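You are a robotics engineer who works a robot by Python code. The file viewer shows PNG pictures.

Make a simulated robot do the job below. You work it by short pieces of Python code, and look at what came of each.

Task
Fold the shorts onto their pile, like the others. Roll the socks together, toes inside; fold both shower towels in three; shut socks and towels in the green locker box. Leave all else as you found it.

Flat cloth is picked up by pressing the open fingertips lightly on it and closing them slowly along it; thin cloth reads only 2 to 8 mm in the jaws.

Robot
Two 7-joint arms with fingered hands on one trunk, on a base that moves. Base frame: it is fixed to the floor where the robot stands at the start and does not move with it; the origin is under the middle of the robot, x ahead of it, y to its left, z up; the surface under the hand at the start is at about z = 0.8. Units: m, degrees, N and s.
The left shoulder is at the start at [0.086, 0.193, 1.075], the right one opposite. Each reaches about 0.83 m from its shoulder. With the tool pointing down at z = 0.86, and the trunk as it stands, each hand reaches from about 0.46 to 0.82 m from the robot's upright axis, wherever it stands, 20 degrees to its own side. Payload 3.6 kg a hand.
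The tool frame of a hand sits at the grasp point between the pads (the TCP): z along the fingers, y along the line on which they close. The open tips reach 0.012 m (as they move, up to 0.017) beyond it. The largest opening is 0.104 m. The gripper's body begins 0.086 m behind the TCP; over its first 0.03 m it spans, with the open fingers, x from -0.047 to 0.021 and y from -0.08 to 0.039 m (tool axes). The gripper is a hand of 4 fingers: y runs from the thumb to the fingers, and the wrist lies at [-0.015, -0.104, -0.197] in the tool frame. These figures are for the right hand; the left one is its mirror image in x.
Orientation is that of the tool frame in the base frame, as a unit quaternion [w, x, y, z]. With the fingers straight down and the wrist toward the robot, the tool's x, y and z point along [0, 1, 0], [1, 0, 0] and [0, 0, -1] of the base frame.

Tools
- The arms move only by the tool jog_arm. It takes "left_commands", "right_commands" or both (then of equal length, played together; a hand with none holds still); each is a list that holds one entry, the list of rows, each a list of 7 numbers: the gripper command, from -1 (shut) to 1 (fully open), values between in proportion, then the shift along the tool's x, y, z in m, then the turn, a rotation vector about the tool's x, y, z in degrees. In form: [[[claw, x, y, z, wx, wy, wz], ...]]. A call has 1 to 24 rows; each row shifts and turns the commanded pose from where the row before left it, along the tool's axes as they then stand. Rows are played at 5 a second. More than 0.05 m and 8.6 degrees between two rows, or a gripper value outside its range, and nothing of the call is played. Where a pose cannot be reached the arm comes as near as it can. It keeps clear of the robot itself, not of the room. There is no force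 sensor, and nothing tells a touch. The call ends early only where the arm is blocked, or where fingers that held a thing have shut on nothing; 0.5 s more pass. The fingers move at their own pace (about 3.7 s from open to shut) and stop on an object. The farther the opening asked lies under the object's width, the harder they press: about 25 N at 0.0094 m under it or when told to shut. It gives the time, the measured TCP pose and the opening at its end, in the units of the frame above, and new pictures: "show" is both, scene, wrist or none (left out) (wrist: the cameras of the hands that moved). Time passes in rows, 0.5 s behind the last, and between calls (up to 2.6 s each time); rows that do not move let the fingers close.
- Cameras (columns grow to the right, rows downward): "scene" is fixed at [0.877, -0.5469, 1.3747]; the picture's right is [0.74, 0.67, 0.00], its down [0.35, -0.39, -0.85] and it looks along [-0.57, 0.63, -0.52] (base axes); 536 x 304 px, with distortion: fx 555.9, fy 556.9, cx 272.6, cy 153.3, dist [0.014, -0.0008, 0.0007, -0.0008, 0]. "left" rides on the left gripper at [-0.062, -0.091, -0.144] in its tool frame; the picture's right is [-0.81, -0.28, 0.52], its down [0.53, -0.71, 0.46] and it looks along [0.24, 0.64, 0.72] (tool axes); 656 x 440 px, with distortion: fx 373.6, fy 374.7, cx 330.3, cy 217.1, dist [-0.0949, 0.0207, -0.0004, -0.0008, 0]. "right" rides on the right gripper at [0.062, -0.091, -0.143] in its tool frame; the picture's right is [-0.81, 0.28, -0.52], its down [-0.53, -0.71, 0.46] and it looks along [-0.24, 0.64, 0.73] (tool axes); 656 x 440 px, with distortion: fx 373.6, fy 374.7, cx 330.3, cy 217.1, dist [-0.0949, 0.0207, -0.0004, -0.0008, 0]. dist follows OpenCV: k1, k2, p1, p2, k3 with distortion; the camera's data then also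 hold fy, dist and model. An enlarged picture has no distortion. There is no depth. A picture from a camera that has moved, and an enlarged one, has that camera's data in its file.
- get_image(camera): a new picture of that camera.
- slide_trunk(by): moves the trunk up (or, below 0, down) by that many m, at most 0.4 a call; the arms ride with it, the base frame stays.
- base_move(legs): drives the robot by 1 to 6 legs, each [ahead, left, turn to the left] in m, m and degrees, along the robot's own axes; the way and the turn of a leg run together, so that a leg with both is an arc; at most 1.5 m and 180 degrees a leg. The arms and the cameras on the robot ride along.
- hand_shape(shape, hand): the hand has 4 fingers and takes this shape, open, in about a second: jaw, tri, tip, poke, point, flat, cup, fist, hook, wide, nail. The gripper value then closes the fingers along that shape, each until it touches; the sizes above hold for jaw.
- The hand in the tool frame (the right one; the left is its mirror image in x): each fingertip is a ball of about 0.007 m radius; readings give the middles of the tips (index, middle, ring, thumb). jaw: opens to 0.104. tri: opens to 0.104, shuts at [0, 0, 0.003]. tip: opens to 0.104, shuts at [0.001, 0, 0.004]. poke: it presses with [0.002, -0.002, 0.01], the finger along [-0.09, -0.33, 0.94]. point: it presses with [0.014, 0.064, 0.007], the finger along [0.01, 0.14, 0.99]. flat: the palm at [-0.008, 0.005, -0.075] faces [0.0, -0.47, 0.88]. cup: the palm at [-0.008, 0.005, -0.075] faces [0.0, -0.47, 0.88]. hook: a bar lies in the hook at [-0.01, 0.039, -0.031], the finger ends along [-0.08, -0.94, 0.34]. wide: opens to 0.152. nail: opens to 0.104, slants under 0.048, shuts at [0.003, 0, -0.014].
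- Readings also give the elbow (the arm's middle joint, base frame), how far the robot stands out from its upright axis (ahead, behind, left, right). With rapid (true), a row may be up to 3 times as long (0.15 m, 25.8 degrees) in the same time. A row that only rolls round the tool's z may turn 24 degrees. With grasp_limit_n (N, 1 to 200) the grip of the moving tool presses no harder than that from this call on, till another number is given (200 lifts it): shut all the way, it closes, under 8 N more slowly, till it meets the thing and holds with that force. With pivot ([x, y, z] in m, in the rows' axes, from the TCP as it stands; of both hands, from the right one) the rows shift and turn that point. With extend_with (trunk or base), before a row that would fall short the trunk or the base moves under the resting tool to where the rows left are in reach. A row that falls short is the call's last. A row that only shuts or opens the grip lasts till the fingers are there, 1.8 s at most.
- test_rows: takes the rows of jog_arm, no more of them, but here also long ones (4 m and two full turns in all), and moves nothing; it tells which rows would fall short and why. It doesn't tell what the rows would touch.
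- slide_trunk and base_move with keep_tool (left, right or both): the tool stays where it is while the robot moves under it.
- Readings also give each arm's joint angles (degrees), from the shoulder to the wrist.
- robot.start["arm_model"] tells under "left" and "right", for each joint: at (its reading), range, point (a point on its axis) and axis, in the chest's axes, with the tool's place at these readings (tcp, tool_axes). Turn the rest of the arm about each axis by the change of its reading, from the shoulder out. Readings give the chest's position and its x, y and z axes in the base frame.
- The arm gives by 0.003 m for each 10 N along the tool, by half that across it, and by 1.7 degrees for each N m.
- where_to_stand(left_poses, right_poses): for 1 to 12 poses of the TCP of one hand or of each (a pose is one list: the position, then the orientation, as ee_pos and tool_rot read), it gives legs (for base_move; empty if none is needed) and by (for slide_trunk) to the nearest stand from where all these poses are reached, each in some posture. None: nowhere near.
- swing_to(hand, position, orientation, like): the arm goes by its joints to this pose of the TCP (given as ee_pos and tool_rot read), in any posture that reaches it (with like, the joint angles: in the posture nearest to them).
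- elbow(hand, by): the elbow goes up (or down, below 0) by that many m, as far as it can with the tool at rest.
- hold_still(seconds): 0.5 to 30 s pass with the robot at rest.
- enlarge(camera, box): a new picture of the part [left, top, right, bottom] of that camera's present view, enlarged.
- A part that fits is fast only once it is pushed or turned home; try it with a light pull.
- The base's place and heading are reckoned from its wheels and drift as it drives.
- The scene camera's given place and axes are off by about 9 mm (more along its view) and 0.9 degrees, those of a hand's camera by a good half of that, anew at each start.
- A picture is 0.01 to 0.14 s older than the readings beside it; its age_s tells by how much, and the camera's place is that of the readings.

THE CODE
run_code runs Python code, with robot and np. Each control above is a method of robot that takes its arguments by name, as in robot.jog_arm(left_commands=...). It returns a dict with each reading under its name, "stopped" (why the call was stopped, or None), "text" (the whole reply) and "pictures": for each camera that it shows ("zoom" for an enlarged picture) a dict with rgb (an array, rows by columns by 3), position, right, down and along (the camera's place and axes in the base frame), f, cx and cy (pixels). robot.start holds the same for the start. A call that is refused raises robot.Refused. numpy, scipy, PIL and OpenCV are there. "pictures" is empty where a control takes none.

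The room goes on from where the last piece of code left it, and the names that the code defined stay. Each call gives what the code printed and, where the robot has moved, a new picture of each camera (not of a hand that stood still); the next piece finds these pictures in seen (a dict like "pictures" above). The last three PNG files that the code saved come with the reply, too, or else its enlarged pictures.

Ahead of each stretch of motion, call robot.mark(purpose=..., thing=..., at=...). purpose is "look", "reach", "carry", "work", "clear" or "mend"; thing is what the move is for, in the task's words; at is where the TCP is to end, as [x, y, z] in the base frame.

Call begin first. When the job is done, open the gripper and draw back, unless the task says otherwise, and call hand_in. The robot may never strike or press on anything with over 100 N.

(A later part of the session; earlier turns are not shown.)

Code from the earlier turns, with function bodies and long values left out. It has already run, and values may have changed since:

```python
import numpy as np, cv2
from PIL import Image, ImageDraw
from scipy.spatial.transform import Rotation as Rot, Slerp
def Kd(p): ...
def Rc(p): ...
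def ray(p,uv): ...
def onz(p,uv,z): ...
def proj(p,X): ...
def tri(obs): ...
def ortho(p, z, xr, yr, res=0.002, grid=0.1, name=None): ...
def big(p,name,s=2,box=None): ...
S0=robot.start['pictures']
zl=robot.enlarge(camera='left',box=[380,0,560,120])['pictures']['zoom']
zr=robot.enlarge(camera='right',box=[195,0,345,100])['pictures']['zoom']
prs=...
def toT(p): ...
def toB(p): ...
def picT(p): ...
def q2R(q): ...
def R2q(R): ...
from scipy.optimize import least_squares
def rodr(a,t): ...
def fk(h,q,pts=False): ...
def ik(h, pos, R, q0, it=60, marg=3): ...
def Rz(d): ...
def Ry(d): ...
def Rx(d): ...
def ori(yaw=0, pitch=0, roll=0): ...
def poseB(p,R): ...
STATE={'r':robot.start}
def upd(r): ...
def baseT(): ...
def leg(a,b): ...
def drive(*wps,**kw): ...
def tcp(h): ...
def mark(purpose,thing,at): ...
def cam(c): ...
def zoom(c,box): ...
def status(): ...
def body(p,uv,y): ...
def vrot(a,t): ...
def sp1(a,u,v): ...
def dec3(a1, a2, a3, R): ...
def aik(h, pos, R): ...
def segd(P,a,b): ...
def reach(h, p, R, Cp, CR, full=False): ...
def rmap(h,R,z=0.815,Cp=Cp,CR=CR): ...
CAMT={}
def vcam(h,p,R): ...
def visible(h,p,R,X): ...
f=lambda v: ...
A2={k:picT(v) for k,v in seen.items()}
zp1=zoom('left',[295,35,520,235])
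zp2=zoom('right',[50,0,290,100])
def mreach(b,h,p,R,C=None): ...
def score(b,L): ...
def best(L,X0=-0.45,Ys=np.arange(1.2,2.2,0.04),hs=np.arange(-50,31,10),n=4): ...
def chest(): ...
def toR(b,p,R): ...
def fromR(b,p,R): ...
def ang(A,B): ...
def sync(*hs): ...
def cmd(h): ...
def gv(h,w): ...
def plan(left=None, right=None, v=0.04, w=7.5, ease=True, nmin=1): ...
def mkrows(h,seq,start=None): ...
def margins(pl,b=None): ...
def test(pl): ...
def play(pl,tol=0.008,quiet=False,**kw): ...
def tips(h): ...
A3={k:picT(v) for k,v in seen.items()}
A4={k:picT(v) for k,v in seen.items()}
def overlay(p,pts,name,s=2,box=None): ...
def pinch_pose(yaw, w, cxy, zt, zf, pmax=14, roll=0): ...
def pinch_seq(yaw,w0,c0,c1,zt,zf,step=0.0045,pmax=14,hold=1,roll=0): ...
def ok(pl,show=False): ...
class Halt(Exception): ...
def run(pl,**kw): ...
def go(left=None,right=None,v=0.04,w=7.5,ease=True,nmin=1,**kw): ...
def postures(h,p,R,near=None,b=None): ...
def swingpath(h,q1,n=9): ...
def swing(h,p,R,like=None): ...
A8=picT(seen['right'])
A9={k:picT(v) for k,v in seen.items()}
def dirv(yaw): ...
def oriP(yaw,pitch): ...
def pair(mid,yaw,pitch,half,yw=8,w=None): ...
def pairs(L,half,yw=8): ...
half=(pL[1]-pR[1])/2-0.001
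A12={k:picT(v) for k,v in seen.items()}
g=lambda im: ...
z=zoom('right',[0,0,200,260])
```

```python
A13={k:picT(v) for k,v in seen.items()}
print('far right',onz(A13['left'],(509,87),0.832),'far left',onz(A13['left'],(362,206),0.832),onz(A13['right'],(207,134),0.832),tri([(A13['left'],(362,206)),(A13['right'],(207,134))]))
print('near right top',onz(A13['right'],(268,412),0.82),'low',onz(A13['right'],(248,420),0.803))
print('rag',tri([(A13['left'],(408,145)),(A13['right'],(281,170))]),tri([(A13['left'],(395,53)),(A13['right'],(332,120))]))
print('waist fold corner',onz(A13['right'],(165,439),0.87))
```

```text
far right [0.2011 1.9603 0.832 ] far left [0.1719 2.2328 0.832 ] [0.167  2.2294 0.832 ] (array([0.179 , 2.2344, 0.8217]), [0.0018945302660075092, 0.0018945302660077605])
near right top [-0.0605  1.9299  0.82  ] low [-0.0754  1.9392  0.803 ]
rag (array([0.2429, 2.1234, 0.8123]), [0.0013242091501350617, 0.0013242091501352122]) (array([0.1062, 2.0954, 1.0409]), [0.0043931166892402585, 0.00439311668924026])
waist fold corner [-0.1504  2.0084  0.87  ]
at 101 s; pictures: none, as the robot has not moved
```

```python
f=lambda X,z:[X,2.095+(X-0.167)*0.11,z]
pl=plan(**pairs([([-0.095,2.072,1.075],6.3,2),(f(-0.045,1.01),6.3,-2),(f(0.04,0.93),6.3,-8),(f(0.125,0.873),6.3,-13),(f(0.163,0.856),6.3,-14)],half),v=0.02)
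margins(pl); run(pl)
```

```text
left 21 rows, margins [21, 21, 22, 23, 25, 27, 29, 31, 32, 34, 35, 36, 38, 39, 40, 41, 43, 39, 33, -99, -99]
right 21 rows, margins [19, 21, 21, 21, 24, 27, 28, 29, 32, 35, 35, 36, 37, 40, 42, 42, 43, 42, 37, 15, -99]
left 21 rows, margins [21, 21, 22, 23, 25, 27, 29, 31, 32, 34, 35, 36, 38, 39, 40, 41, 43, 39, 33, -99, -99]
right 21 rows, margins [19, 21, 21, 21, 24, 27, 28, 29, 32, 35, 35, 36, 37, 40, 42, 42, 43, 42, 37, 15, -99]
TEST: left hand would fall short: row 21 (row 21: the arm is stretched; short by 0.01 m and 0.0 degrees; the last pose is in reach with the trunk moved by -0.1 m; with extend_with the robot looks for a place from which the rows are in reach)
right hand would fall short: row 21 (row 21: the arm is stretched; short by 0.009 m and 0.0 degrees; the last pose is in reach with the trunk moved by -0.05 m; with extend_with the robot looks for a place from which the rows are in reach)
left fingertips at the last pose, as now bent (base frame): [[1.992, -0.898, 0.849], [2.012, -0.899, 0.852], [2.029, -0.903, 0.854], [1.998, -0.885, 0.856]]
right fingertips at the last pose, as now bent (base frame): [[1.822, -0.859, 0.848], [1.809, -0.853, 0.85], [1.792, -0.847, 0.855], [1.826, -0.843, 0.855]]
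Traceback (most recent call last):
  File "code59", line 4, in <module>
    margins(pl); run(pl)
                 ~~~^^^^
Halt: not in reach; nothing moved
at 102 s; pictures: scene
```

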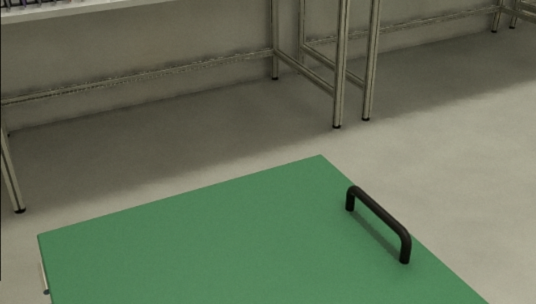

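```python
pl=plan(**pairs([([-0.095,2.072,1.075],6.3,2),(f(-0.045,1.01),6.3,-2),(f(0.04,0.93),6.3,-7),(f(0.125,0.873),6.3,-8),(f(0.163,0.856),6.3,-6)],half),v=0.02)
run(pl)
```

```text
left at [0.1511 2.1876 0.8563] err [-1.5 -1.2  0.3] mm 0.4 deg, width 0.002
right at [0.1725 2.0004 0.8573] err [-0.9  0.1  1.3] mm 0.2 deg, width 0.002
at 106 s; pictures: scene, right, left
```

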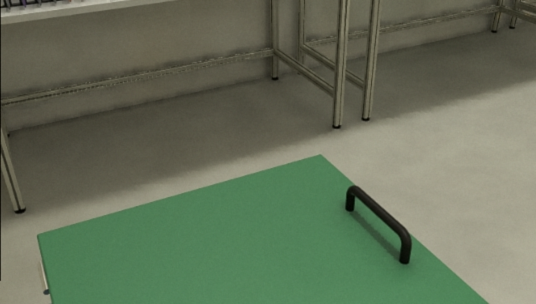

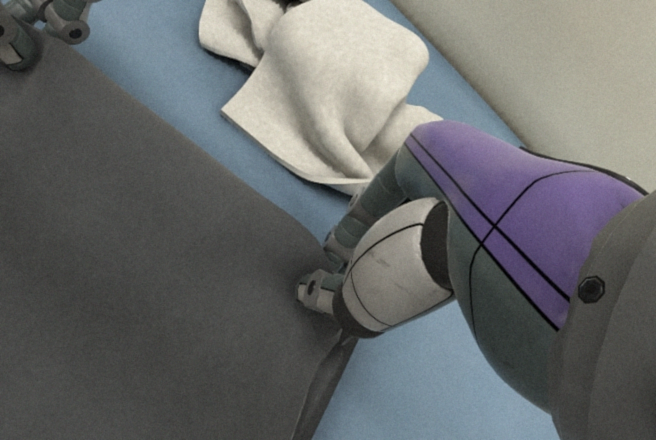

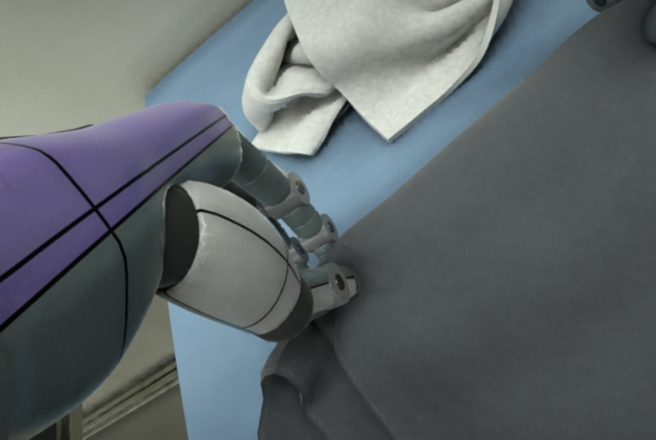

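```python
sync()
mark('clear','shorts',[-0.09,2.17,1.02])
pl=plan(**pairs([(f(0.166,0.852),6.3,-5,0.008),(f(0.181,0.858),6.3,0,0.042),(f(0.175,0.92),6.3,2,0.052),(f(0.03,1.0),6.3,2,0.06),(f(-0.09,1.03),6.3,0,0.06)],half),v=0.035)
run(pl)
```

```text
left at [-0.101   2.1595  1.0289] err [-0.6 -1.4 -1.1] mm 0.4 deg, width 0.0597
right at [-0.0792  1.9727  1.0288] err [ 0.4  0.2 -1.2] mm 0.2 deg, width 0.0608
at 111 s; pictures: scene, right, left
```

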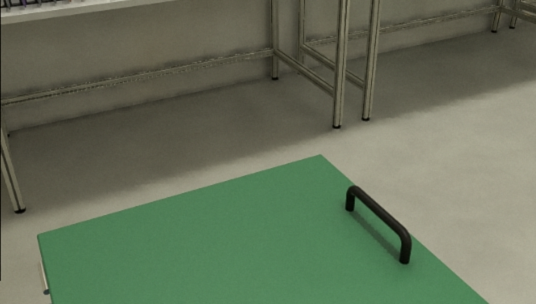

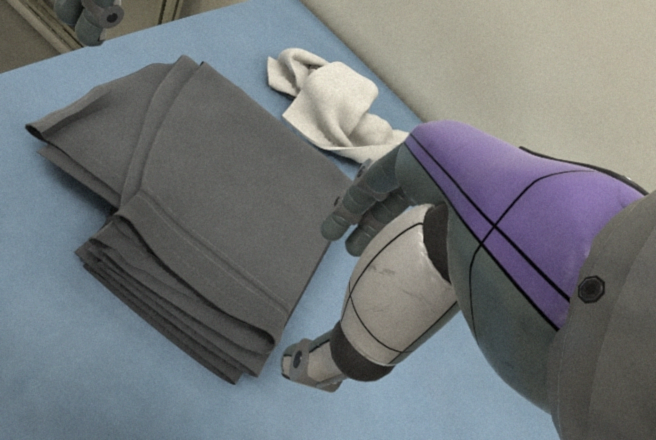

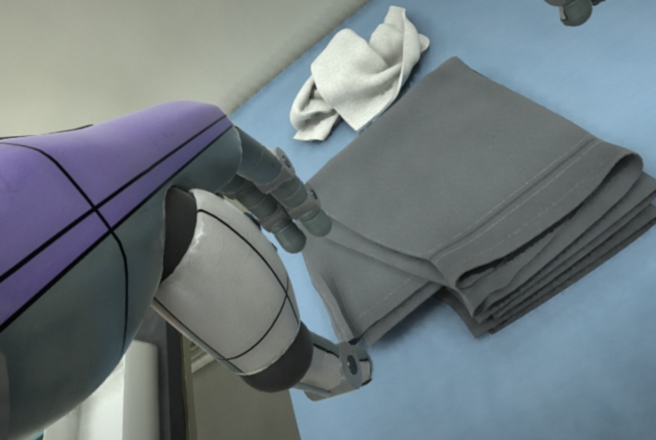

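```python
A14={k:picT(v) for k,v in seen.items()}
big(zoom('right',[10,30,400,400]),'z1.png',1.6); big(zoom('left',[290,40,656,380]),'z2.png',1.6)
a=ortho(A14['left'],0.85,(-0.2,0.35),(1.85,2.4),0.001,0.05)
b=ortho(A14['right'],0.85,(-0.2,0.35),(1.85,2.4),0.001,0.05)
Image.fromarray(np.hstack([a,b])).save('o1.png')
print('pile low waist R',onz(A14['right'],(235,384),0.803),'top',onz(A14['right'],(256,377),0.82))
```

```text
pile low waist R [-0.0764  1.9395  0.803 ] top [-0.064   1.9307  0.82  ]
at 111 s; pictures: z1.png, z2.png, o1.png
```

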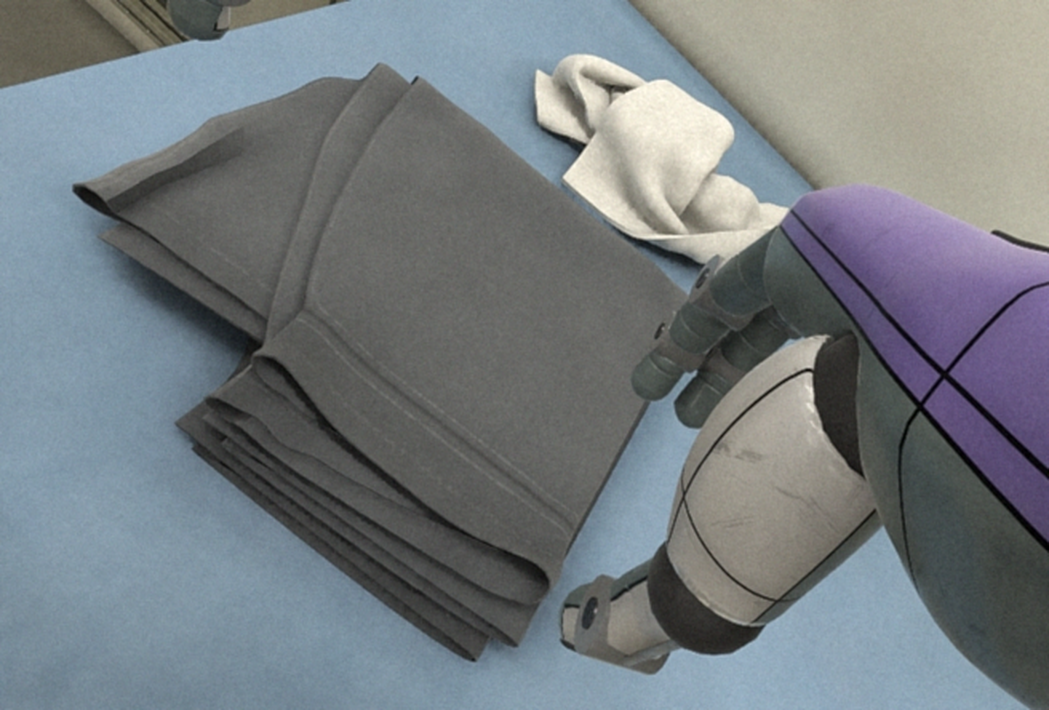

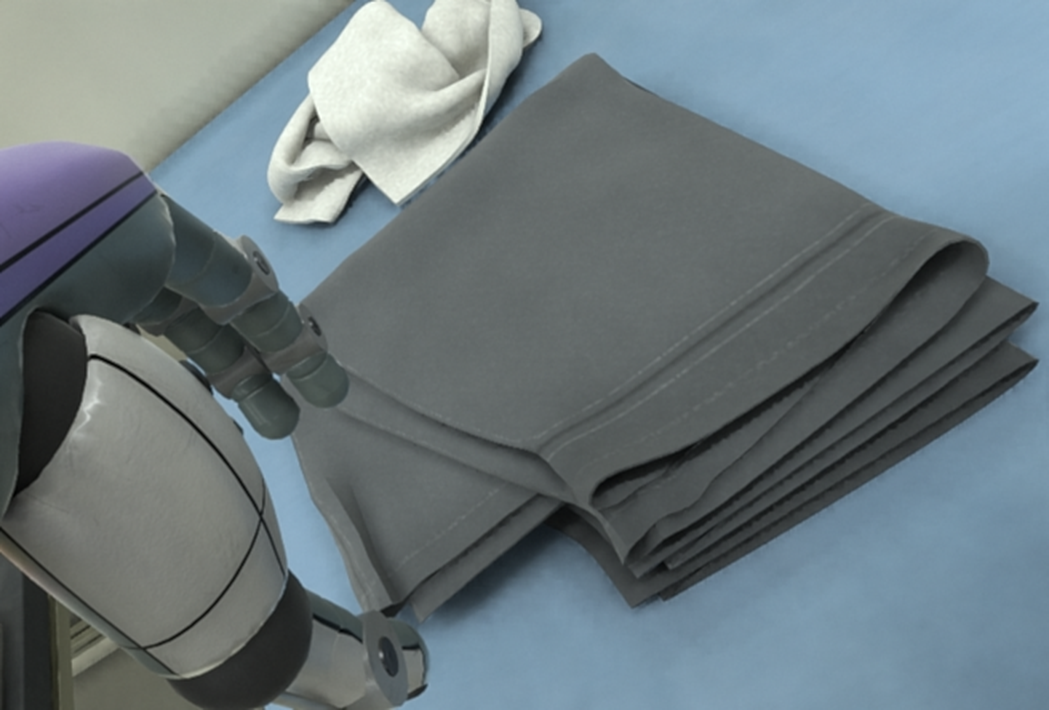

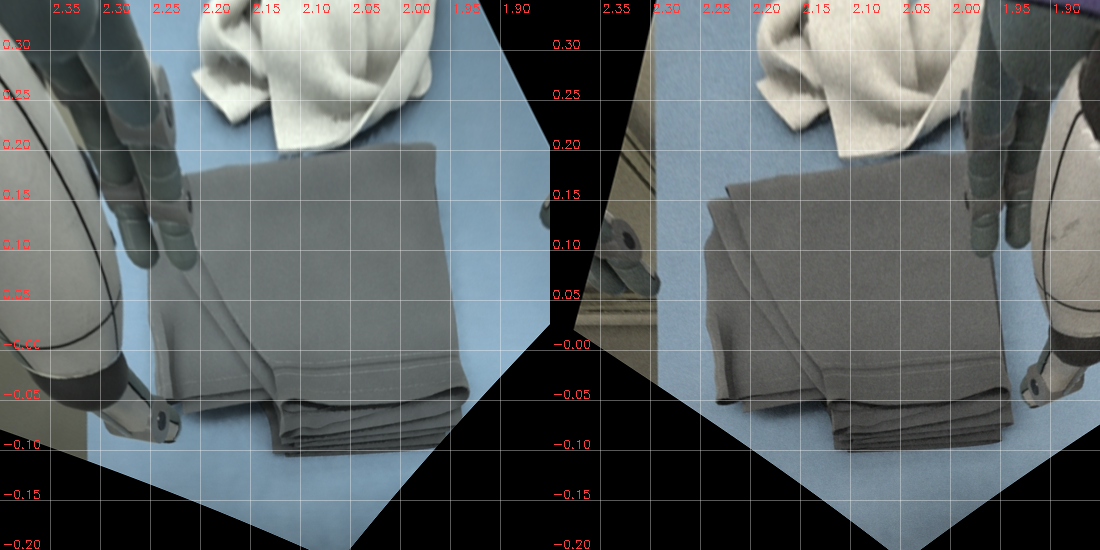

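```python
print('toe B',onz(A4['left'],[(425,160),(397,212)],0.804),'toe A',onz(A4['left'],[(345,57),(320,90)],0.804))
print('box corner',onz(A4['left'],[(105,119)],0.80))
Cp,CR=chest()
L=[('left',[-0.14,1.005,0.815],ori(-51,5)),('right',[0.17,0.86,0.815],ori(10,-5)),('left',[-0.14,1.18,0.82],ori(-51,15)),('right',[0.17,1.04,0.82],ori(10,-8)),('left',[-0.04,1.06,0.83],ori(-40,-40))]
for X0 in (-0.5,-0.53,-0.56,-0.59): print(X0,best(L,X0,Ys=np.arange(0.7,1.3,0.04),hs=np.arange(-20,41,10),n=4))
```

```text
toe B [[-0.1796  1.1903  0.804 ]
 [-0.1432  1.2184  0.804 ]] toe A [[-0.1683  1.0045  0.804 ]
 [-0.128   1.0287  0.804 ]]
box corner [[0.3422 0.5879 0.8   ]]
-0.5 [(26.3, 0.74, 30), (22.6, 0.78, 30), (19.9, 0.82, 30), (18.3, 0.86, 30)]
-0.53 [(24.6, 0.78, 30), (21.1, 0.82, 30), (18.4, 0.82, 20), (17.4, 0.98, 20)]
-0.56 [(23.5, 0.86, 20), (23.0, 0.9, 20), (17.7, 0.94, 20), (17.0, 0.98, 10)]
-0.59 [(16.8, 1.02, 10), (14.7, 0.9, 20), (8.9, 0.94, 20), (8.3, 1.06, 10)]
at 111 s; pictures: none, as the robot has not moved
```

```python
mark('reach','socks',[-0.13,1.14,1.03])
r=drive((-0.565,0.92,18)); sync(); status()
A15={k:picT(v) for k,v in seen.items()}
```

```text
legs [[-0.218, -1.083, 11.5]] base [-0.5583  0.9064 18.4   ]
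t 121.0 base [-0.5583  0.9064 18.4   ] chest [-0.4918  0.9246  1.0874] trunk [-0.306, 0.23]
left [-0.1158  1.1341  1.0291] z [ 0.0062  0.0079 -0.9999] y [0.984  0.1778 0.0075] w 0.0597 q [137.1, 41.9, -74.9, 120.7, 75.3, -93.3, 68.9] elb [-0.3648  1.3677  1.141 ]
right [-0.0564  0.9562  1.0288] z [-0.0016  0.0037 -1.    ] y [0.8991 0.4377 0.0002] w 0.0608 q [135.0, 46.2, -72.3, 121.5, 75.8, -93.3, 65.5] elb [-0.1325  0.6243  1.13  ]
at 121 s; pictures: scene, right, left
```

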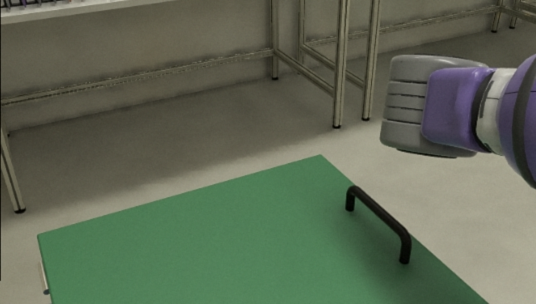

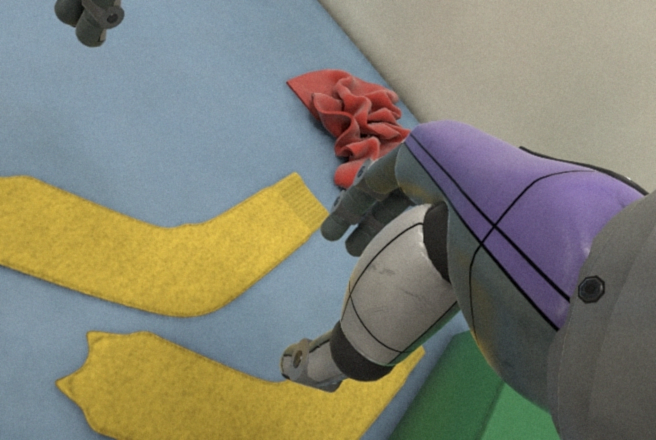

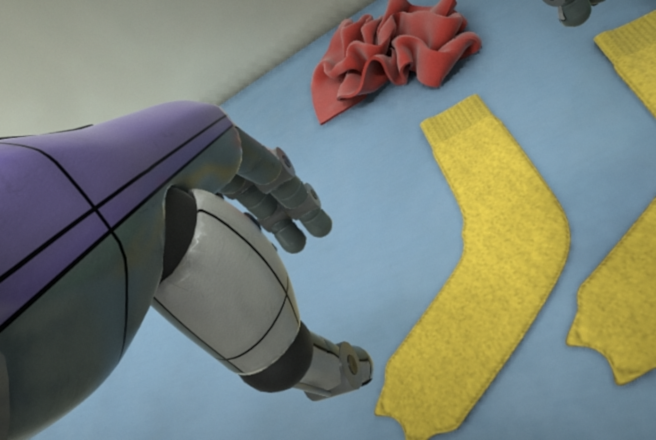

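```python
a=ortho(A15['left'],0.804,(-0.25,0.45),(0.7,1.35),0.001,0.05)
b=ortho(A15['right'],0.804,(-0.25,0.45),(0.7,1.35),0.001,0.05)
Image.fromarray(np.hstack([a,b])).save('o1.png')
big(zoom('left',[360,330,520,440]),'z1.png',1.4); big(zoom('left',[400,70,540,180]),'z2.png',1.4)
for a,b in (((421,122),(297,172)),((568,342),(88,332)),((619,384),(56,384)),((321,123),(288,81))): print(tri([(A15['left'],a),(A15['right'],b)]))
```

```text
(array([0.1736, 2.0463, 0.8164]), [0.0017268288434060081, 0.001726828843406056])
(array([-0.1292,  2.0664,  0.8095]), [0.0022360553865530706, 0.0022360553865532237])
(array([-0.1714,  2.0534,  0.8029]), [0.0029360381210362906, 0.0029360381210363344])
(array([0.3204, 2.1671, 0.8059]), [0.00246172979928442, 0.002461729799284504])
at 121 s; pictures: o1.png, z1.png, z2.png
```

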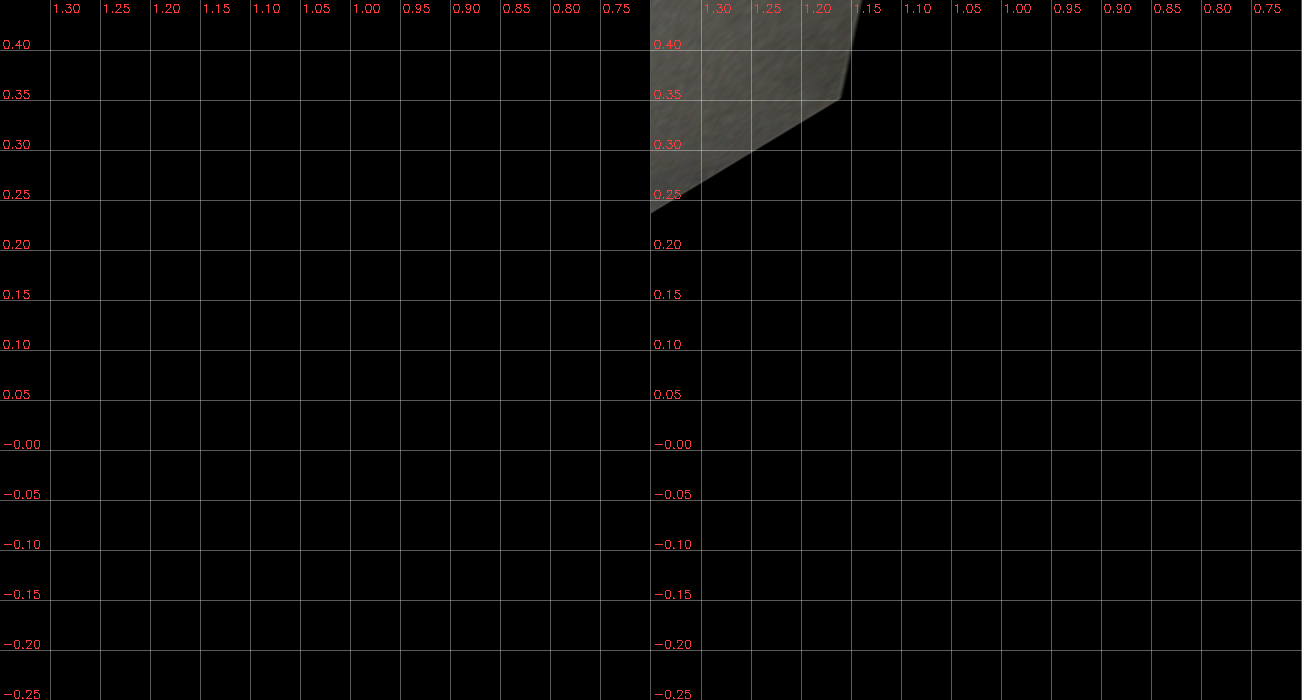

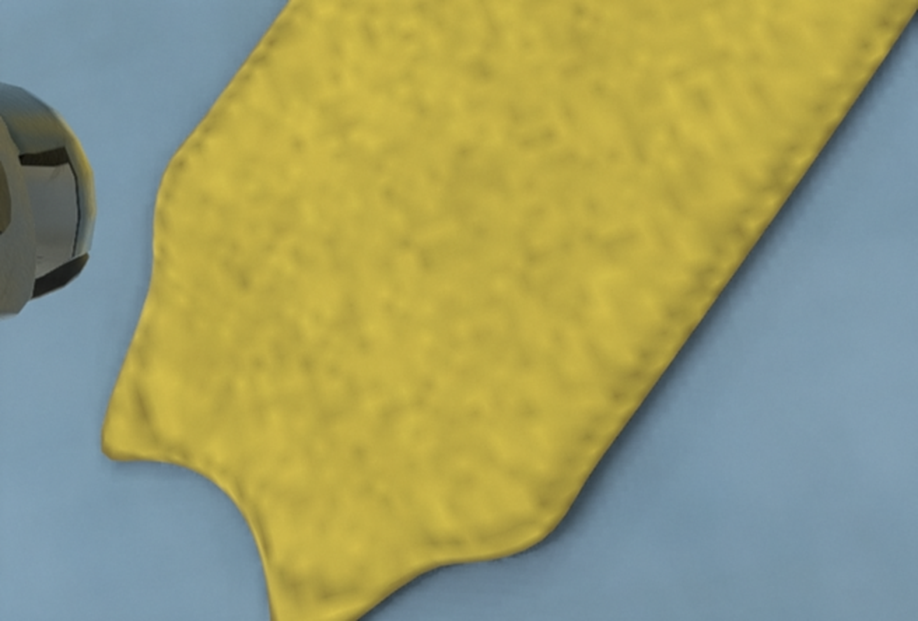

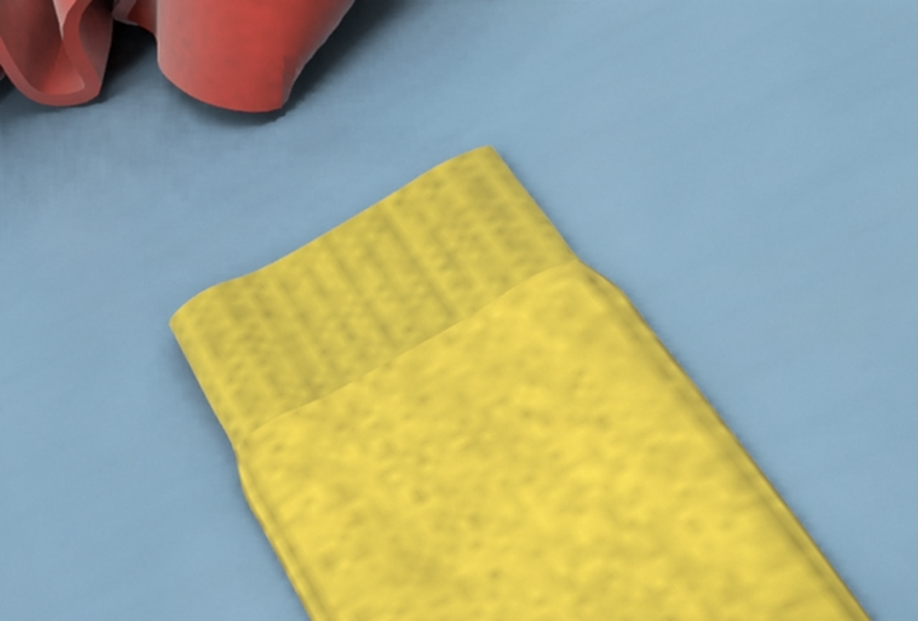

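```python
def both(z,xr,yr,res=0.001,name='o1.png',grid=0.05):
    P={h:cam(h) for h in ('left','right')}
    Image.fromarray(np.hstack([ortho(P[h],z,xr,yr,res,grid) for h in P])).save(name); return P
A15=both(0.805,(-0.25,0.45),(0.7,1.35))
for a,b in (((421,122),(297,172)),((568,342),(88,332)),((619,384),(56,384)),((321,123),(288,81))): print(tri([(A15['left'],a),(A15['right'],b)]))
print('B cuff',onz(A15['left'],[(421,122),(476,95)],0.806),'B toe',onz(A15['left'],[(376,413),(387,362),(460,427)],0.806))
print('A cuff',onz(A15['left'],[(595,38)],0.806),onz(A15['right'],[(424,348)],0.806),'A toe',onz(A15['left'],[(568,342),(619,384),(580,287)],0.806))
print('box',onz(A15['right'],[(390,438),(462,331)],0.802))
```

```text
(array([0.1731, 1.0792, 0.8195]), [0.0017589899984092692, 0.0017589899984093052])
(array([-0.1249,  1.0376,  0.8118]), [0.0021805402468021186, 0.0021805402468022834])
(array([-0.1632,  1.0164,  0.8051]), [0.002867749544134932, 0.002867749544134896])
(array([0.2908, 1.2258, 0.8095]), [0.002535959538884001, 0.0025359595388840016])
B cuff [[0.1897 1.0807 0.806 ]
 [0.187  1.0033 0.806 ]] B toe [[-0.1415  1.2222  0.806 ]
 [-0.0971  1.2003  0.806 ]
 [-0.1688  1.1454  0.806 ]]
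A cuff [[0.1805 0.8548 0.806 ]] [[0.1717 0.7917 0.806 ]] A toe [[-0.1259  1.0367  0.806 ]
 [-0.1661  1.0157  0.806 ]
 [-0.0856  1.0082  0.806 ]]
box [[0.0511 0.7625 0.802 ]
 [0.2572 0.7546 0.802 ]]
at 121 s; pictures: o1.png
```

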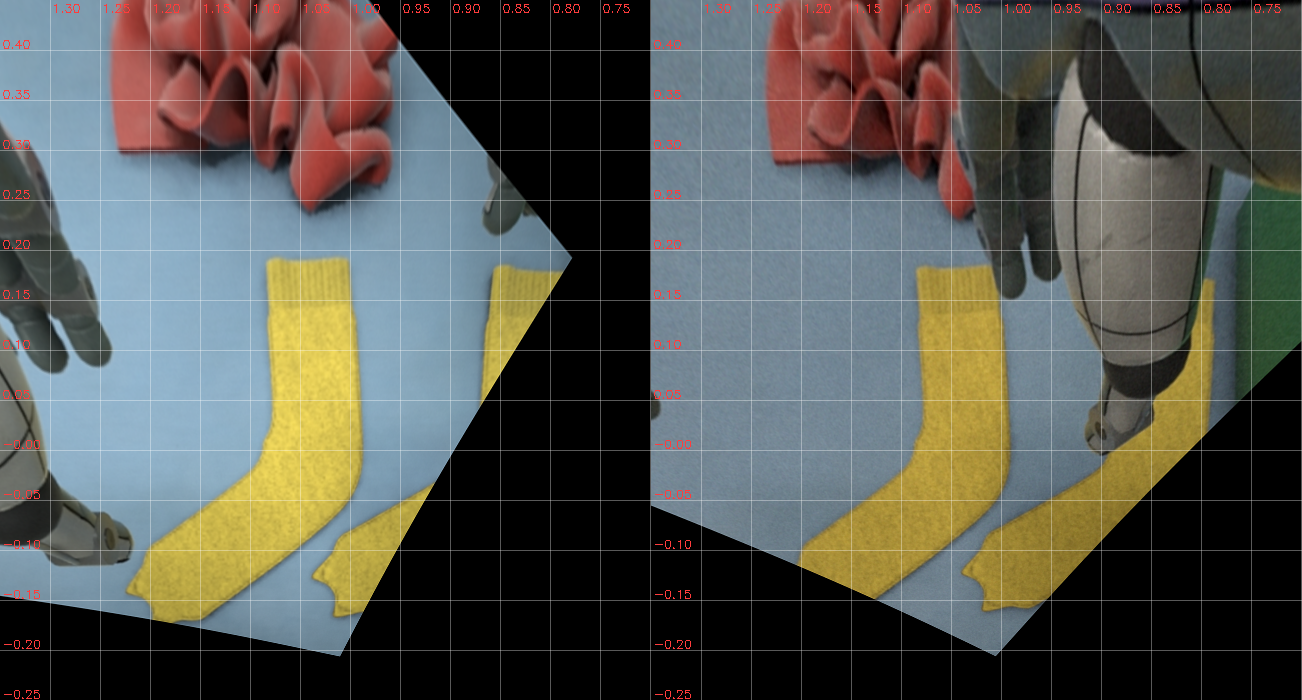

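```python
zlT,zrT=picT(zl),picT(zr)
OBS=[]
for a,b in prs: OBS.append(([('left',zlT,np.array(a)/1.5,3.0),('right',zrT,np.array(b)/1.5,3.0)],0.806,0.002))
for a,b,z,sz in (((880,667),(289,352),0.82,0.01),((853,733),(217,378),0.803,0.002),((611,87),(1026,136),0.806,0.004)):
    OBS.append(([('left',zp1,np.array(a)/1.8,2.5),('right',zp2,np.array(b)/1.8,2.5)],z,sz))
OBS.append(([('left',A2['left'],(508,267),1.2),('right',A2['right'],(41.5,87.5),1.2)],0.807,0.004))
OBS.append(([('left',A3['left'],(565,137),1.5),('right',A3['right'],(200,112),1.5),('right',A4['right'],(292,125),1.5)],0.805,0.002))
OBS.append(([('left',A3['left'],(427,115),1.2),('right',A3['right'],(190,13),1.2),('right',A4['right'],(374,51),1.2)],0.812,0.006))
OBS.append(([('left',A9['left'],(323,319),1.2),('right',A9['right'],(114,94),1.2),('right',A8,(108,141),1.2)],0.81,0.008))
OBS.append(([('left',A9['left'],(340,301),1.2),('right',A9['right'],(130,109),1.2),('right',A8,(122,153),1.2)],0.815,0.008))
OBS.append(([('left',A13['left'],(408,145),1.5),('right',A13['right'],(281,170),1.5),('left',A14['left'],(357,131),1.5),('right',A14['right'],(283,114),1.5)],0.806,0.004))
for a,b,z,sz in (((421,122),(297,172),0.812,0.005),((568,342),(88,332),0.806,0.002),((619,384),(56,384),0.806,0.002),((321,123),(288,81),0.804,0.003)):
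    OBS.append(([('left',A15['left'],a,1.3),('right',A15['right'],b,1.3)],z,sz))
def corr(p,d):
    q=dict(p); R=Rc(p); R2=R@Rot.from_rotvec(d[3:]).as_matrix()
    q['position']=p['position']+R@d[:3]; q['right'],q['down'],q['along']=R2.T; return q
# fingertip middles as seen (index finger), tool frame from the readings
def toolpose(h,p):
    Rt=Rc(p)@np.stack([CAMT[h][k] for k in ('right','down','along')],1).T; return p['position']-Rt@CAMT[h]['position'],Rt
FT=[('left',A4['left'],'left',A4['left'],[-0.0061,0.0286,0.0043],(322.5,235)),('right',A4['right'],'right',A4['right'],[0.0058,0.0291,0.0042],(329,240))]
FT+=[('left',A9['left'],'right',A9['right'],None,(475,69)),('right',A9['right'],'left',A9['left'],None,(186,85))]
tipA9={'left':np.array([0.3452,1.7419,0.8696]),'right':np.array([0.3437,1.6265,0.87])}
def res(x):
    D={'left':x[:6],'right':x[6:12]}; off=x[12:15]; r=list(x[:12]/np.tile([.004]*3+[.007]*3,2))+list(off/0.0015)
    for i,(ob,z,sz) in enumerate(OBS):
        X=x[15+3*i:18+3*i]; r.append((X[2]-z)/sz)
        for h,p,uv,s in ob: r+=list((proj(corr(p,D[h]),X)-uv)/s)
    for h,p,h2,p2,t,uv in FT:
        pt,Rt=toolpose(h2,p2); o=off*([-1,1,1] if h2=='left' else [1,1,1])
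        X=(pt+Rt@np.array(t) if t is not None else tipA9[h2])+Rt@o
        r+=list((proj(corr(p,D[h]),X)-uv)/1.5)
    return np.array(r)
x0=np.r_[np.zeros(15),np.concatenate([tri([(p,uv) for h,p,uv,s in ob])[0] for ob,z,sz in OBS])]
sol=least_squares(res,x0,loss='soft_l1',x_scale=0.003)
print('rms before/after',np.sqrt((res(x0)**2).mean()),np.sqrt((sol.fun**2).mean()))
print(sol.x[:15].reshape(5,3)*1000); print(np.round(sol.fun,1))
print(sol.x[15:].reshape(-1,3))
```

```text
rms before/after 1.4293464167278844 0.5086845658273338
[[  2.3885   2.0335   3.7063]
 [ -5.4538   0.1782   1.0911]
 [  4.7596   0.1729  -8.3016]
 [ -2.5278 -11.3508  -1.2292]
 [ -0.062   -1.1223   0.7909]]
[ 0.6  0.5  0.9 -0.8  0.   0.2  1.2  0.  -2.1 -0.4 -1.6 -0.2 -0.  -0.7
  0.5 -0.2  0.1 -0.1 -0.1 -0.1 -0.2  0.2  0.1  0.  -0.2 -0.5  0.4  0.
 -0.  -0.6  0.1 -0.1 -0.  -0.   0.1  0.   0.   0.1  0.1 -0.   0.1 -0.
  0.2  0.2 -0.   0.6 -0.1 -0.1 -0.1  0.2  0.6 -0.5  0.1  0.1  0.5  0.1
 -0.1  0.   0.   0.1  0.   0.   0.1  0.1 -0.   0.1  0.3  0.1 -1.  -0.1
  0.4  0.2  0.7  0.1  0.3 -1.   0.4  1.4  0.   0.9 -0.1 -0.1  0.4  0.9
 -0.7 -1.   0.7 -0.5 -0.3  0.3  1.4 -1.2 -0.5  0.1 -0.3 -0.1  0.  -0.1
 -0.3 -0.3 -0.3  0.9 -0.1 -0.  -0.1 -0.1  0.   0.1 -0.3  0.   0.1  0.3
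 -0.3  0.5 -0.5 -0.6 -0.5  0.1 -0.3  0.2  0.2  0.3  1.4  0.9  0.3 -0.4
 -0.2 -0.1  0.6 -0.9]
[[-0.1773  1.0306  0.8057]
 [-0.1389  1.0533  0.8057]
 [-0.0989  1.0258  0.8051]
 [-0.1747  0.9834  0.8062]
 [-0.1892  1.2083  0.806 ]
 [-0.1814  1.1644  0.8062]
 [-0.0677  1.9322  0.8263]
 [-0.0818  1.9427  0.8041]
 [ 0.2422  2.1299  0.8064]
 [-0.1406  1.8923  0.8071]
 [ 0.2753  1.578   0.8051]
 [ 0.3355  1.771   0.8162]
 [ 0.3347  1.786   0.8175]
 [ 0.3337  1.7696  0.8205]
 [ 0.2428  2.1259  0.8065]
 [ 0.1753  1.0811  0.8117]
 [-0.1284  1.0379  0.8062]
 [-0.1676  1.0162  0.8053]
 [ 0.2904  1.2289  0.8043]]
at 121 s; pictures: none, as the robot has not moved
```

```python
DC={'left':sol.x[:6].copy(),'right':sol.x[6:12].copy()}
def fix(c,p): return corr(picT(p),DC[c]) if c in DC else picT(p)
def cam(c): return fix(c,robot.get_image(camera=c)['pictures'][c])
def zoom(c,box): return fix(c,robot.enlarge(camera=c,box=[int(b) for b in box])['pictures']['zoom'])
A15=both(0.806,(-0.25,0.45),(0.7,1.35))
print('B cuff',onz(A15['left'],[(421,122),(476,95)],0.81),'B toe',onz(A15['left'],[(376,413),(387,362),(460,427)],0.806))
print('A cuff',onz(A15['left'],[(595,38)],0.81),onz(A15['right'],[(424,348)],0.81),'A toe',onz(A15['left'],[(568,342),(619,384),(580,287)],0.806))
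print('box',onz(A15['right'],[(390,438),(462,331)],0.802), onz(A15['right'],[(475,438),(504,376)],0.935))
```

```text
B cuff [[0.1769 1.0812 0.81  ]
 [0.1743 1.0061 0.81  ]] B toe [[-0.1441  1.2207  0.806 ]
 [-0.1003  1.1991  0.806 ]
 [-0.1708  1.1449  0.806 ]]
A cuff [[0.1682 0.8621 0.81  ]] [[0.1663 0.7903 0.81  ]] A toe [[-0.1284  1.0376  0.806 ]
 [-0.1679  1.0169  0.806 ]
 [-0.0887  1.0097  0.806 ]]
box [[0.0486 0.7576 0.802 ]
 [0.2553 0.7519 0.802 ]] [[0.0373 0.7648 0.935 ]
 [0.116  0.7631 0.935 ]]
at 121 s; pictures: o1.png
```

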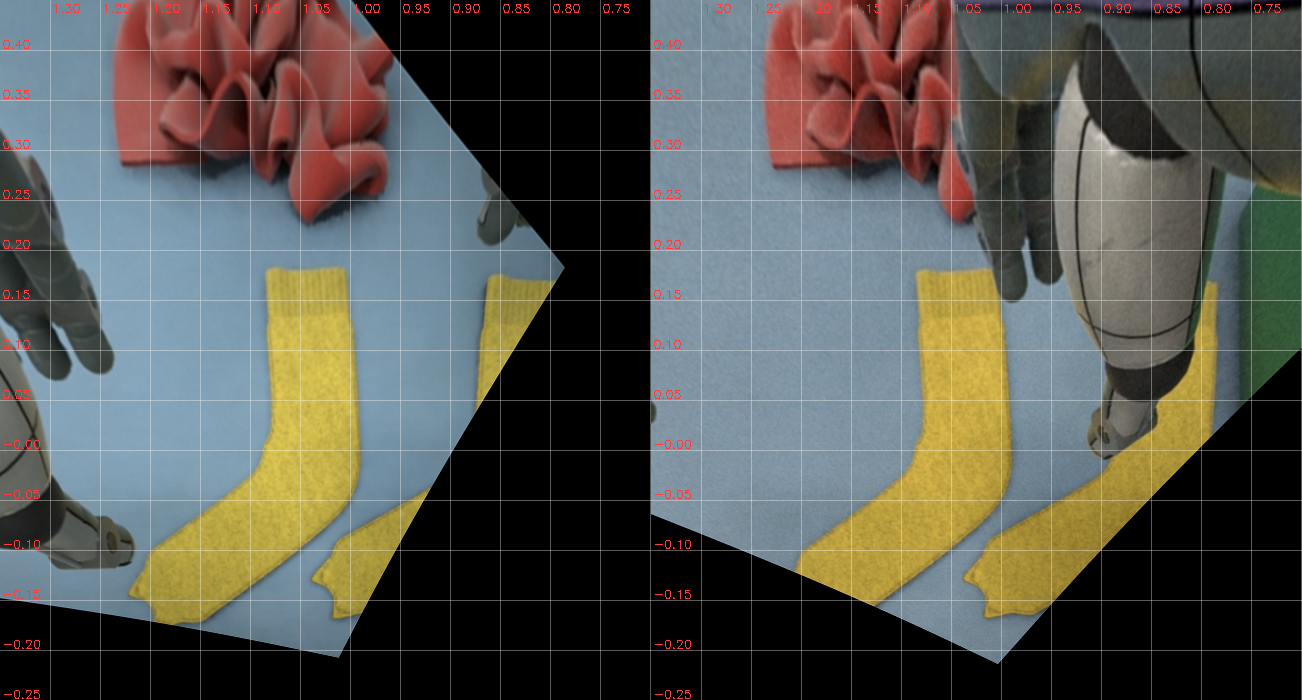

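```python
print('handle top',tri([(S0['scene'],(354,189)),(fix('left',S0['left'])|{k:toB(fix('left',S0['left'])[k]) for k in ('position','right','down','along')},(518,283))]))
sync()
dA=dirv(-59); toeA=np.array([-0.148,1.027])
cL=toeA+dA*(-0.008+0.028); cR=np.array([0.157,0.840])
sL=pinch_seq(-59,0.042,cL,cL+0.016*dA,0.8070,0.8115,pmax=12)
sR=pinch_seq(-3,0.042,cR,cR-0.016*dirv(-3),0.8125,0.8070,pmax=10,roll=-4)
print(sR[0][1][:,2], sL[0][0], sR[0][0])
pl=plan(left=[(sL[0][0]+[0,0,0.07],sL[0][1],0.042)],right=[(sR[0][0]+[0,0.008,0.08],sR[0][1],0.042)])
margins(pl)
mark('reach','socks',sL[0][0])
run(pl); status()
```

```text
handle top (array([ 0.551, -0.049,  0.96 ]), [0.011658859889110555, 0.011658859889110558])
[-0.0801 -0.0657 -0.9946] [-0.1379  1.0102  0.8128] [0.1573 0.8402 0.8133]
left 11 rows, margins [22, 20, 18, 17, 17, 17, 17, 18, 20, 22, 23]
right 11 rows, margins [23, 25, 28, 28, 30, 32, 32, 35, 36, 37, 39]
left at [-0.138   1.0107  0.8828] err [-0.1  0.6 -0. ] mm 0.3 deg, width 0.0421
right at [0.1576 0.8486 0.8932] err [ 0.3  0.3 -0.1] mm 0.2 deg, width 0.0421
t 123.7 base [-0.5583  0.9066 18.4   ] chest [-0.4918  0.9255  1.0879] trunk [-0.306, 0.23]
left [-0.138   1.0107  0.8828] z [ 0.05   -0.0919 -0.9945] y [ 0.5107 -0.8533  0.1046] w 0.0421 q [113.0, 39.9, -79.2, 120.7, 83.0, -54.5, 2.8] elb [-0.351   1.3621  1.033 ]
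right [0.1576 0.8486 0.8932] z [-0.0786 -0.0684 -0.9946] y [ 0.9958 -0.0526 -0.075 ] w 0.0421 q [121.6, 44.2, -82.3, 80.5, 57.8, -81.0, 56.6] elb [-0.1224  0.6376  1.071 ]
at 124 s; pictures: scene, right, left
```

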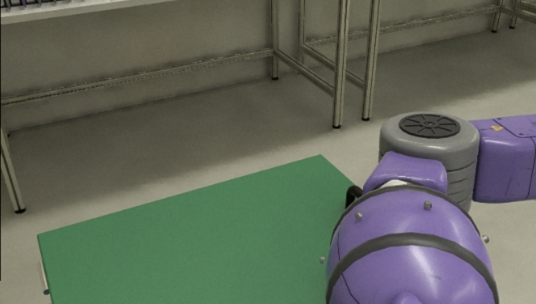

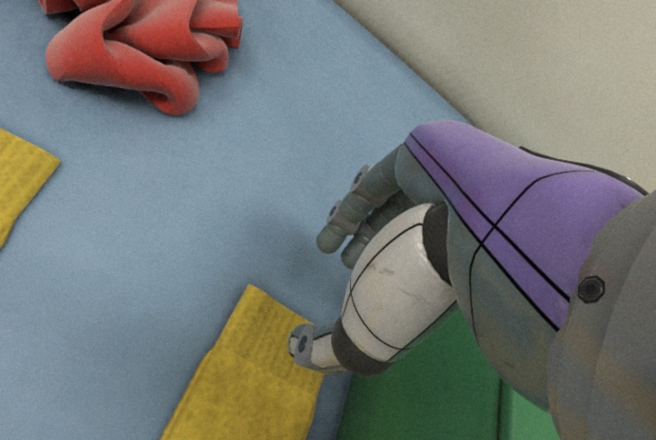

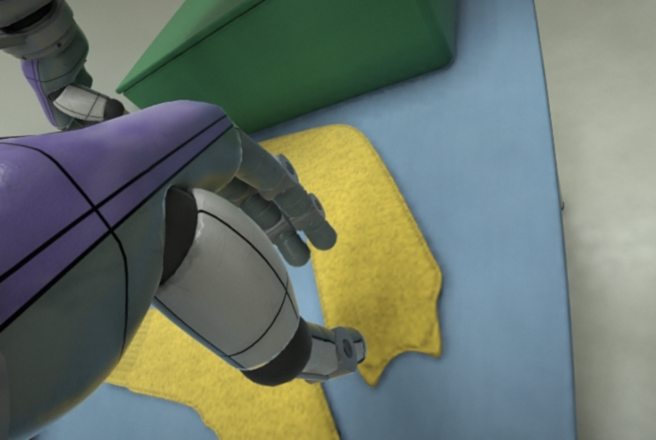

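```python
for x in postures('right',sR[0][0],sR[0][1]):
    if x[2][2]>1.0 and x[2][1]<-0.25: print(x, fromR(baseT(),x[2],np.eye(3))[0])
A16={h:cam(h) for h in ('left','right')}
print('A toe',onz(A16['left'],[(373,387),(441,354),(408,352),(441,273)],0.806),'cuff',onz(A16['right'],[(249,284),(305,320),(322,385)],0.81))
print('box near corner',onz(A16['left'],[(452,62),(255,133)],0.802),'lid far',onz(A16['left'],(117,91),0.93))
```

```text
([127, 44, -106, 80, 62, -64, 66], 41, [0.328, -0.394, 1.081]) [-0.1227  0.6363  1.081 ]
([122, 45, -97, 80, 59, -68, 64], 47, [0.325, -0.397, 1.064]) [-0.1246  0.6325  1.064 ]
([117, 45, -89, 80, 55, -71, 61], 44, [0.323, -0.397, 1.046]) [-0.1265  0.6319  1.046 ]
([111, 45, -81, 80, 51, -74, 59], 40, [0.321, -0.396, 1.029]) [-0.1287  0.6322  1.029 ]
([106, 44, -72, 80, 48, -77, 56], 37, [0.319, -0.393, 1.011]) [-0.1315  0.6344  1.011 ]
([147, 34, -142, 80, 80, -45, 74], 4, [0.342, -0.356, 1.159]) [-0.1214  0.6768  1.159 ]
([144, 37, -136, 80, 77, -49, 72], 11, [0.339, -0.366, 1.146]) [-0.1211  0.6664  1.146 ]
([140, 39, -129, 80, 73, -53, 71], 18, [0.336, -0.376, 1.131]) [-0.1208  0.6559  1.131 ]
([136, 41, -122, 80, 69, -57, 70], 25, [0.333, -0.384, 1.115]) [-0.1211  0.6474  1.115 ]
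([132, 43, -114, 80, 66, -60, 68], 33, [0.33, -0.39, 1.099]) [-0.122   0.6407  1.099 ]
([-53, 136, 74, 80, 62, -64, 66], 11, [0.328, -0.394, 1.081]) [-0.1227  0.6363  1.081 ]
([-58, 135, 83, 80, 59, -68, 64], 7, [0.325, -0.397, 1.064]) [-0.1246  0.6325  1.064 ]
([-63, 135, 91, 80, 55, -71, 61], 2, [0.323, -0.397, 1.046]) [-0.1265  0.6319  1.046 ]
([-33, 146, 38, 80, 80, -45, 74], 0, [0.342, -0.356, 1.159]) [-0.1214  0.6768  1.159 ]
([-36, 143, 44, 80, 77, -49, 72], 3, [0.339, -0.366, 1.146]) [-0.1211  0.6664  1.146 ]
([-40, 141, 51, 80, 73, -53, 71], 6, [0.336, -0.376, 1.131]) [-0.1208  0.6559  1.131 ]
([-44, 139, 58, 80, 69, -57, 70], 8, [0.333, -0.384, 1.115]) [-0.1211  0.6474  1.115 ]
([-48, 137, 66, 80, 66, -60, 68], 10, [0.33, -0.39, 1.099]) [-0.122   0.6407  1.099 ]
A toe [[-0.1311  1.0429  0.806 ]
 [-0.1697  1.0203  0.806 ]
 [-0.1499  1.0208  0.806 ]
 [-0.1648  0.971   0.806 ]] cuff [[0.1702 0.8633 0.81  ]
 [0.1667 0.8149 0.81  ]
 [0.1309 0.7863 0.81  ]]
box near corner [[-0.1573  0.7546  0.802 ]
 [ 0.1052  0.7602  0.802 ]] lid far [0.3023 0.7216 0.93  ]
at 124 s; pictures: none, as the robot has not moved
```

```python
r=upd(robot.elbow(hand='right',by=0.07)); sync(); print(toT(r['right_elbow']))
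toeA=np.array([-0.150,1.031]); cL=toeA+dA*(-0.007+0.028)
sL=pinch_seq(-59,0.042,cL,cL+0.016*dA,0.8068,0.8112,pmax=12)
go(left=[(sL[0][0]+[0,0,0.022],sL[0][1])],right=[(sR[0][0]+[0,0.002,0.022],sR[0][1])],v=0.025)
e=toT(STATE['r']['right_elbow']); print(e)
if e[2]>1.075:
    go(left=[sL[0]],right=[sR[0]],v=0.009); print(toT(STATE['r']['right_elbow'])); print(tips('left'),tips('right'))
```

```text
[-0.1267  0.6435  1.139 ]
left at [-0.1394  1.0137  0.834 ] err [-0.1  0.4 -0.6] mm 0.2 deg, width 0.0421
right at [0.1577 0.842  0.8353] err [ 0.4 -0.2 -0. ] mm 0.3 deg, width 0.0421
[-0.1231  0.6395  1.11  ]
left at [-0.1391  1.0139  0.815 ] err [0.2 0.5 2.4] mm 0.2 deg, width 0.0421
right at [0.1573 0.8405 0.8148] err [0.  0.3 1.5] mm 0.2 deg, width 0.0421
[-0.1219  0.642   1.105 ]
[[-0.1297  0.9859  0.8143]
 [-0.1152  0.9954  0.8139]
 [-0.1002  1.0033  0.8184]
 [-0.1543  1.0381  0.8091]] [[0.1846 0.8448 0.8084]
 [0.1844 0.8277 0.809 ]
 [0.184  0.8117 0.8144]
 [0.1276 0.8415 0.8132]]
at 127 s; pictures: scene, right, left
```

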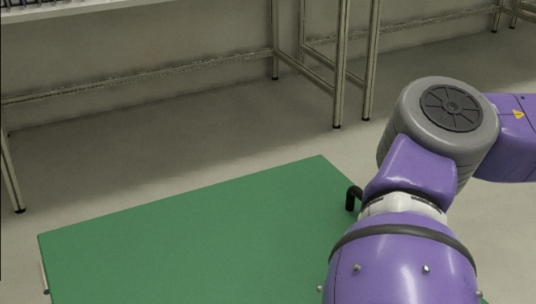

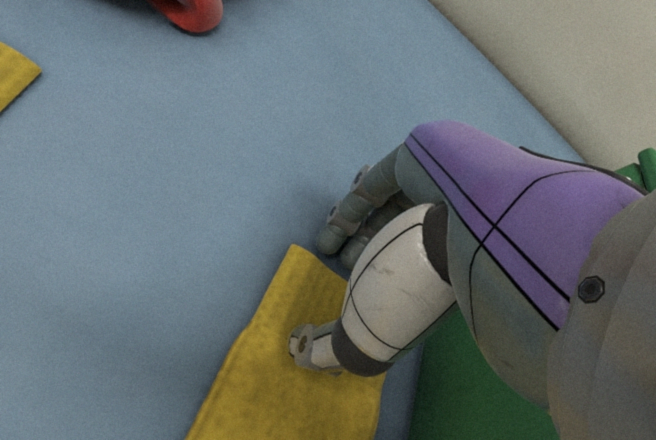

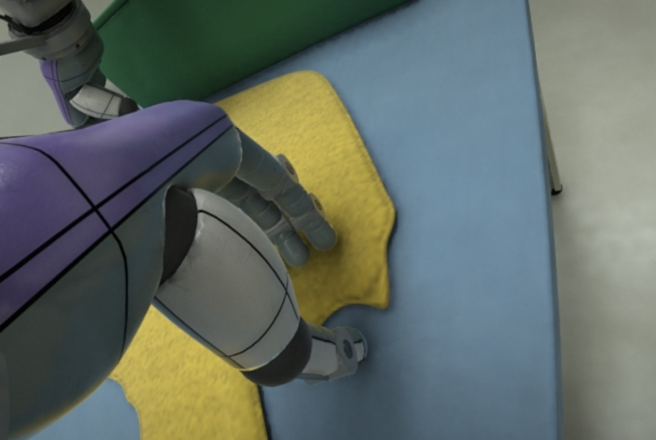

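```python
sL=pinch_seq(-59,0.042,cL,cL+0.016*dA,0.8068,0.8122,pmax=14)
run({'left':sL[1:],'right':sR[1:]})
print(tips('left'),tips('right'))
big(zoom('left',[230,170,450,400]),'z1.png',1.3); big(zoom('right',[230,170,450,400]),'z2.png',1.3)
```

```text
left at [-0.1317  1.001   0.8136] err [-0.3  1.  -0.3] mm 0.3 deg, width 0.0008
right at [0.1425 0.8405 0.8142] err [ 0.9 -0.5  0.5] mm 0.3 deg, width 0.0
[[-0.1301  0.9892  0.8114]
 [-0.1171  1.      0.8131]
 [-0.1045  1.0112  0.8142]
 [-0.132   1.0023  0.8123]] [[0.1502 0.8469 0.8087]
 [0.1488 0.8289 0.8099]
 [0.1459 0.8139 0.8156]
 [0.1373 0.8409 0.812 ]]
at 131 s; pictures: scene, right, left, z1.png, z2.png
```

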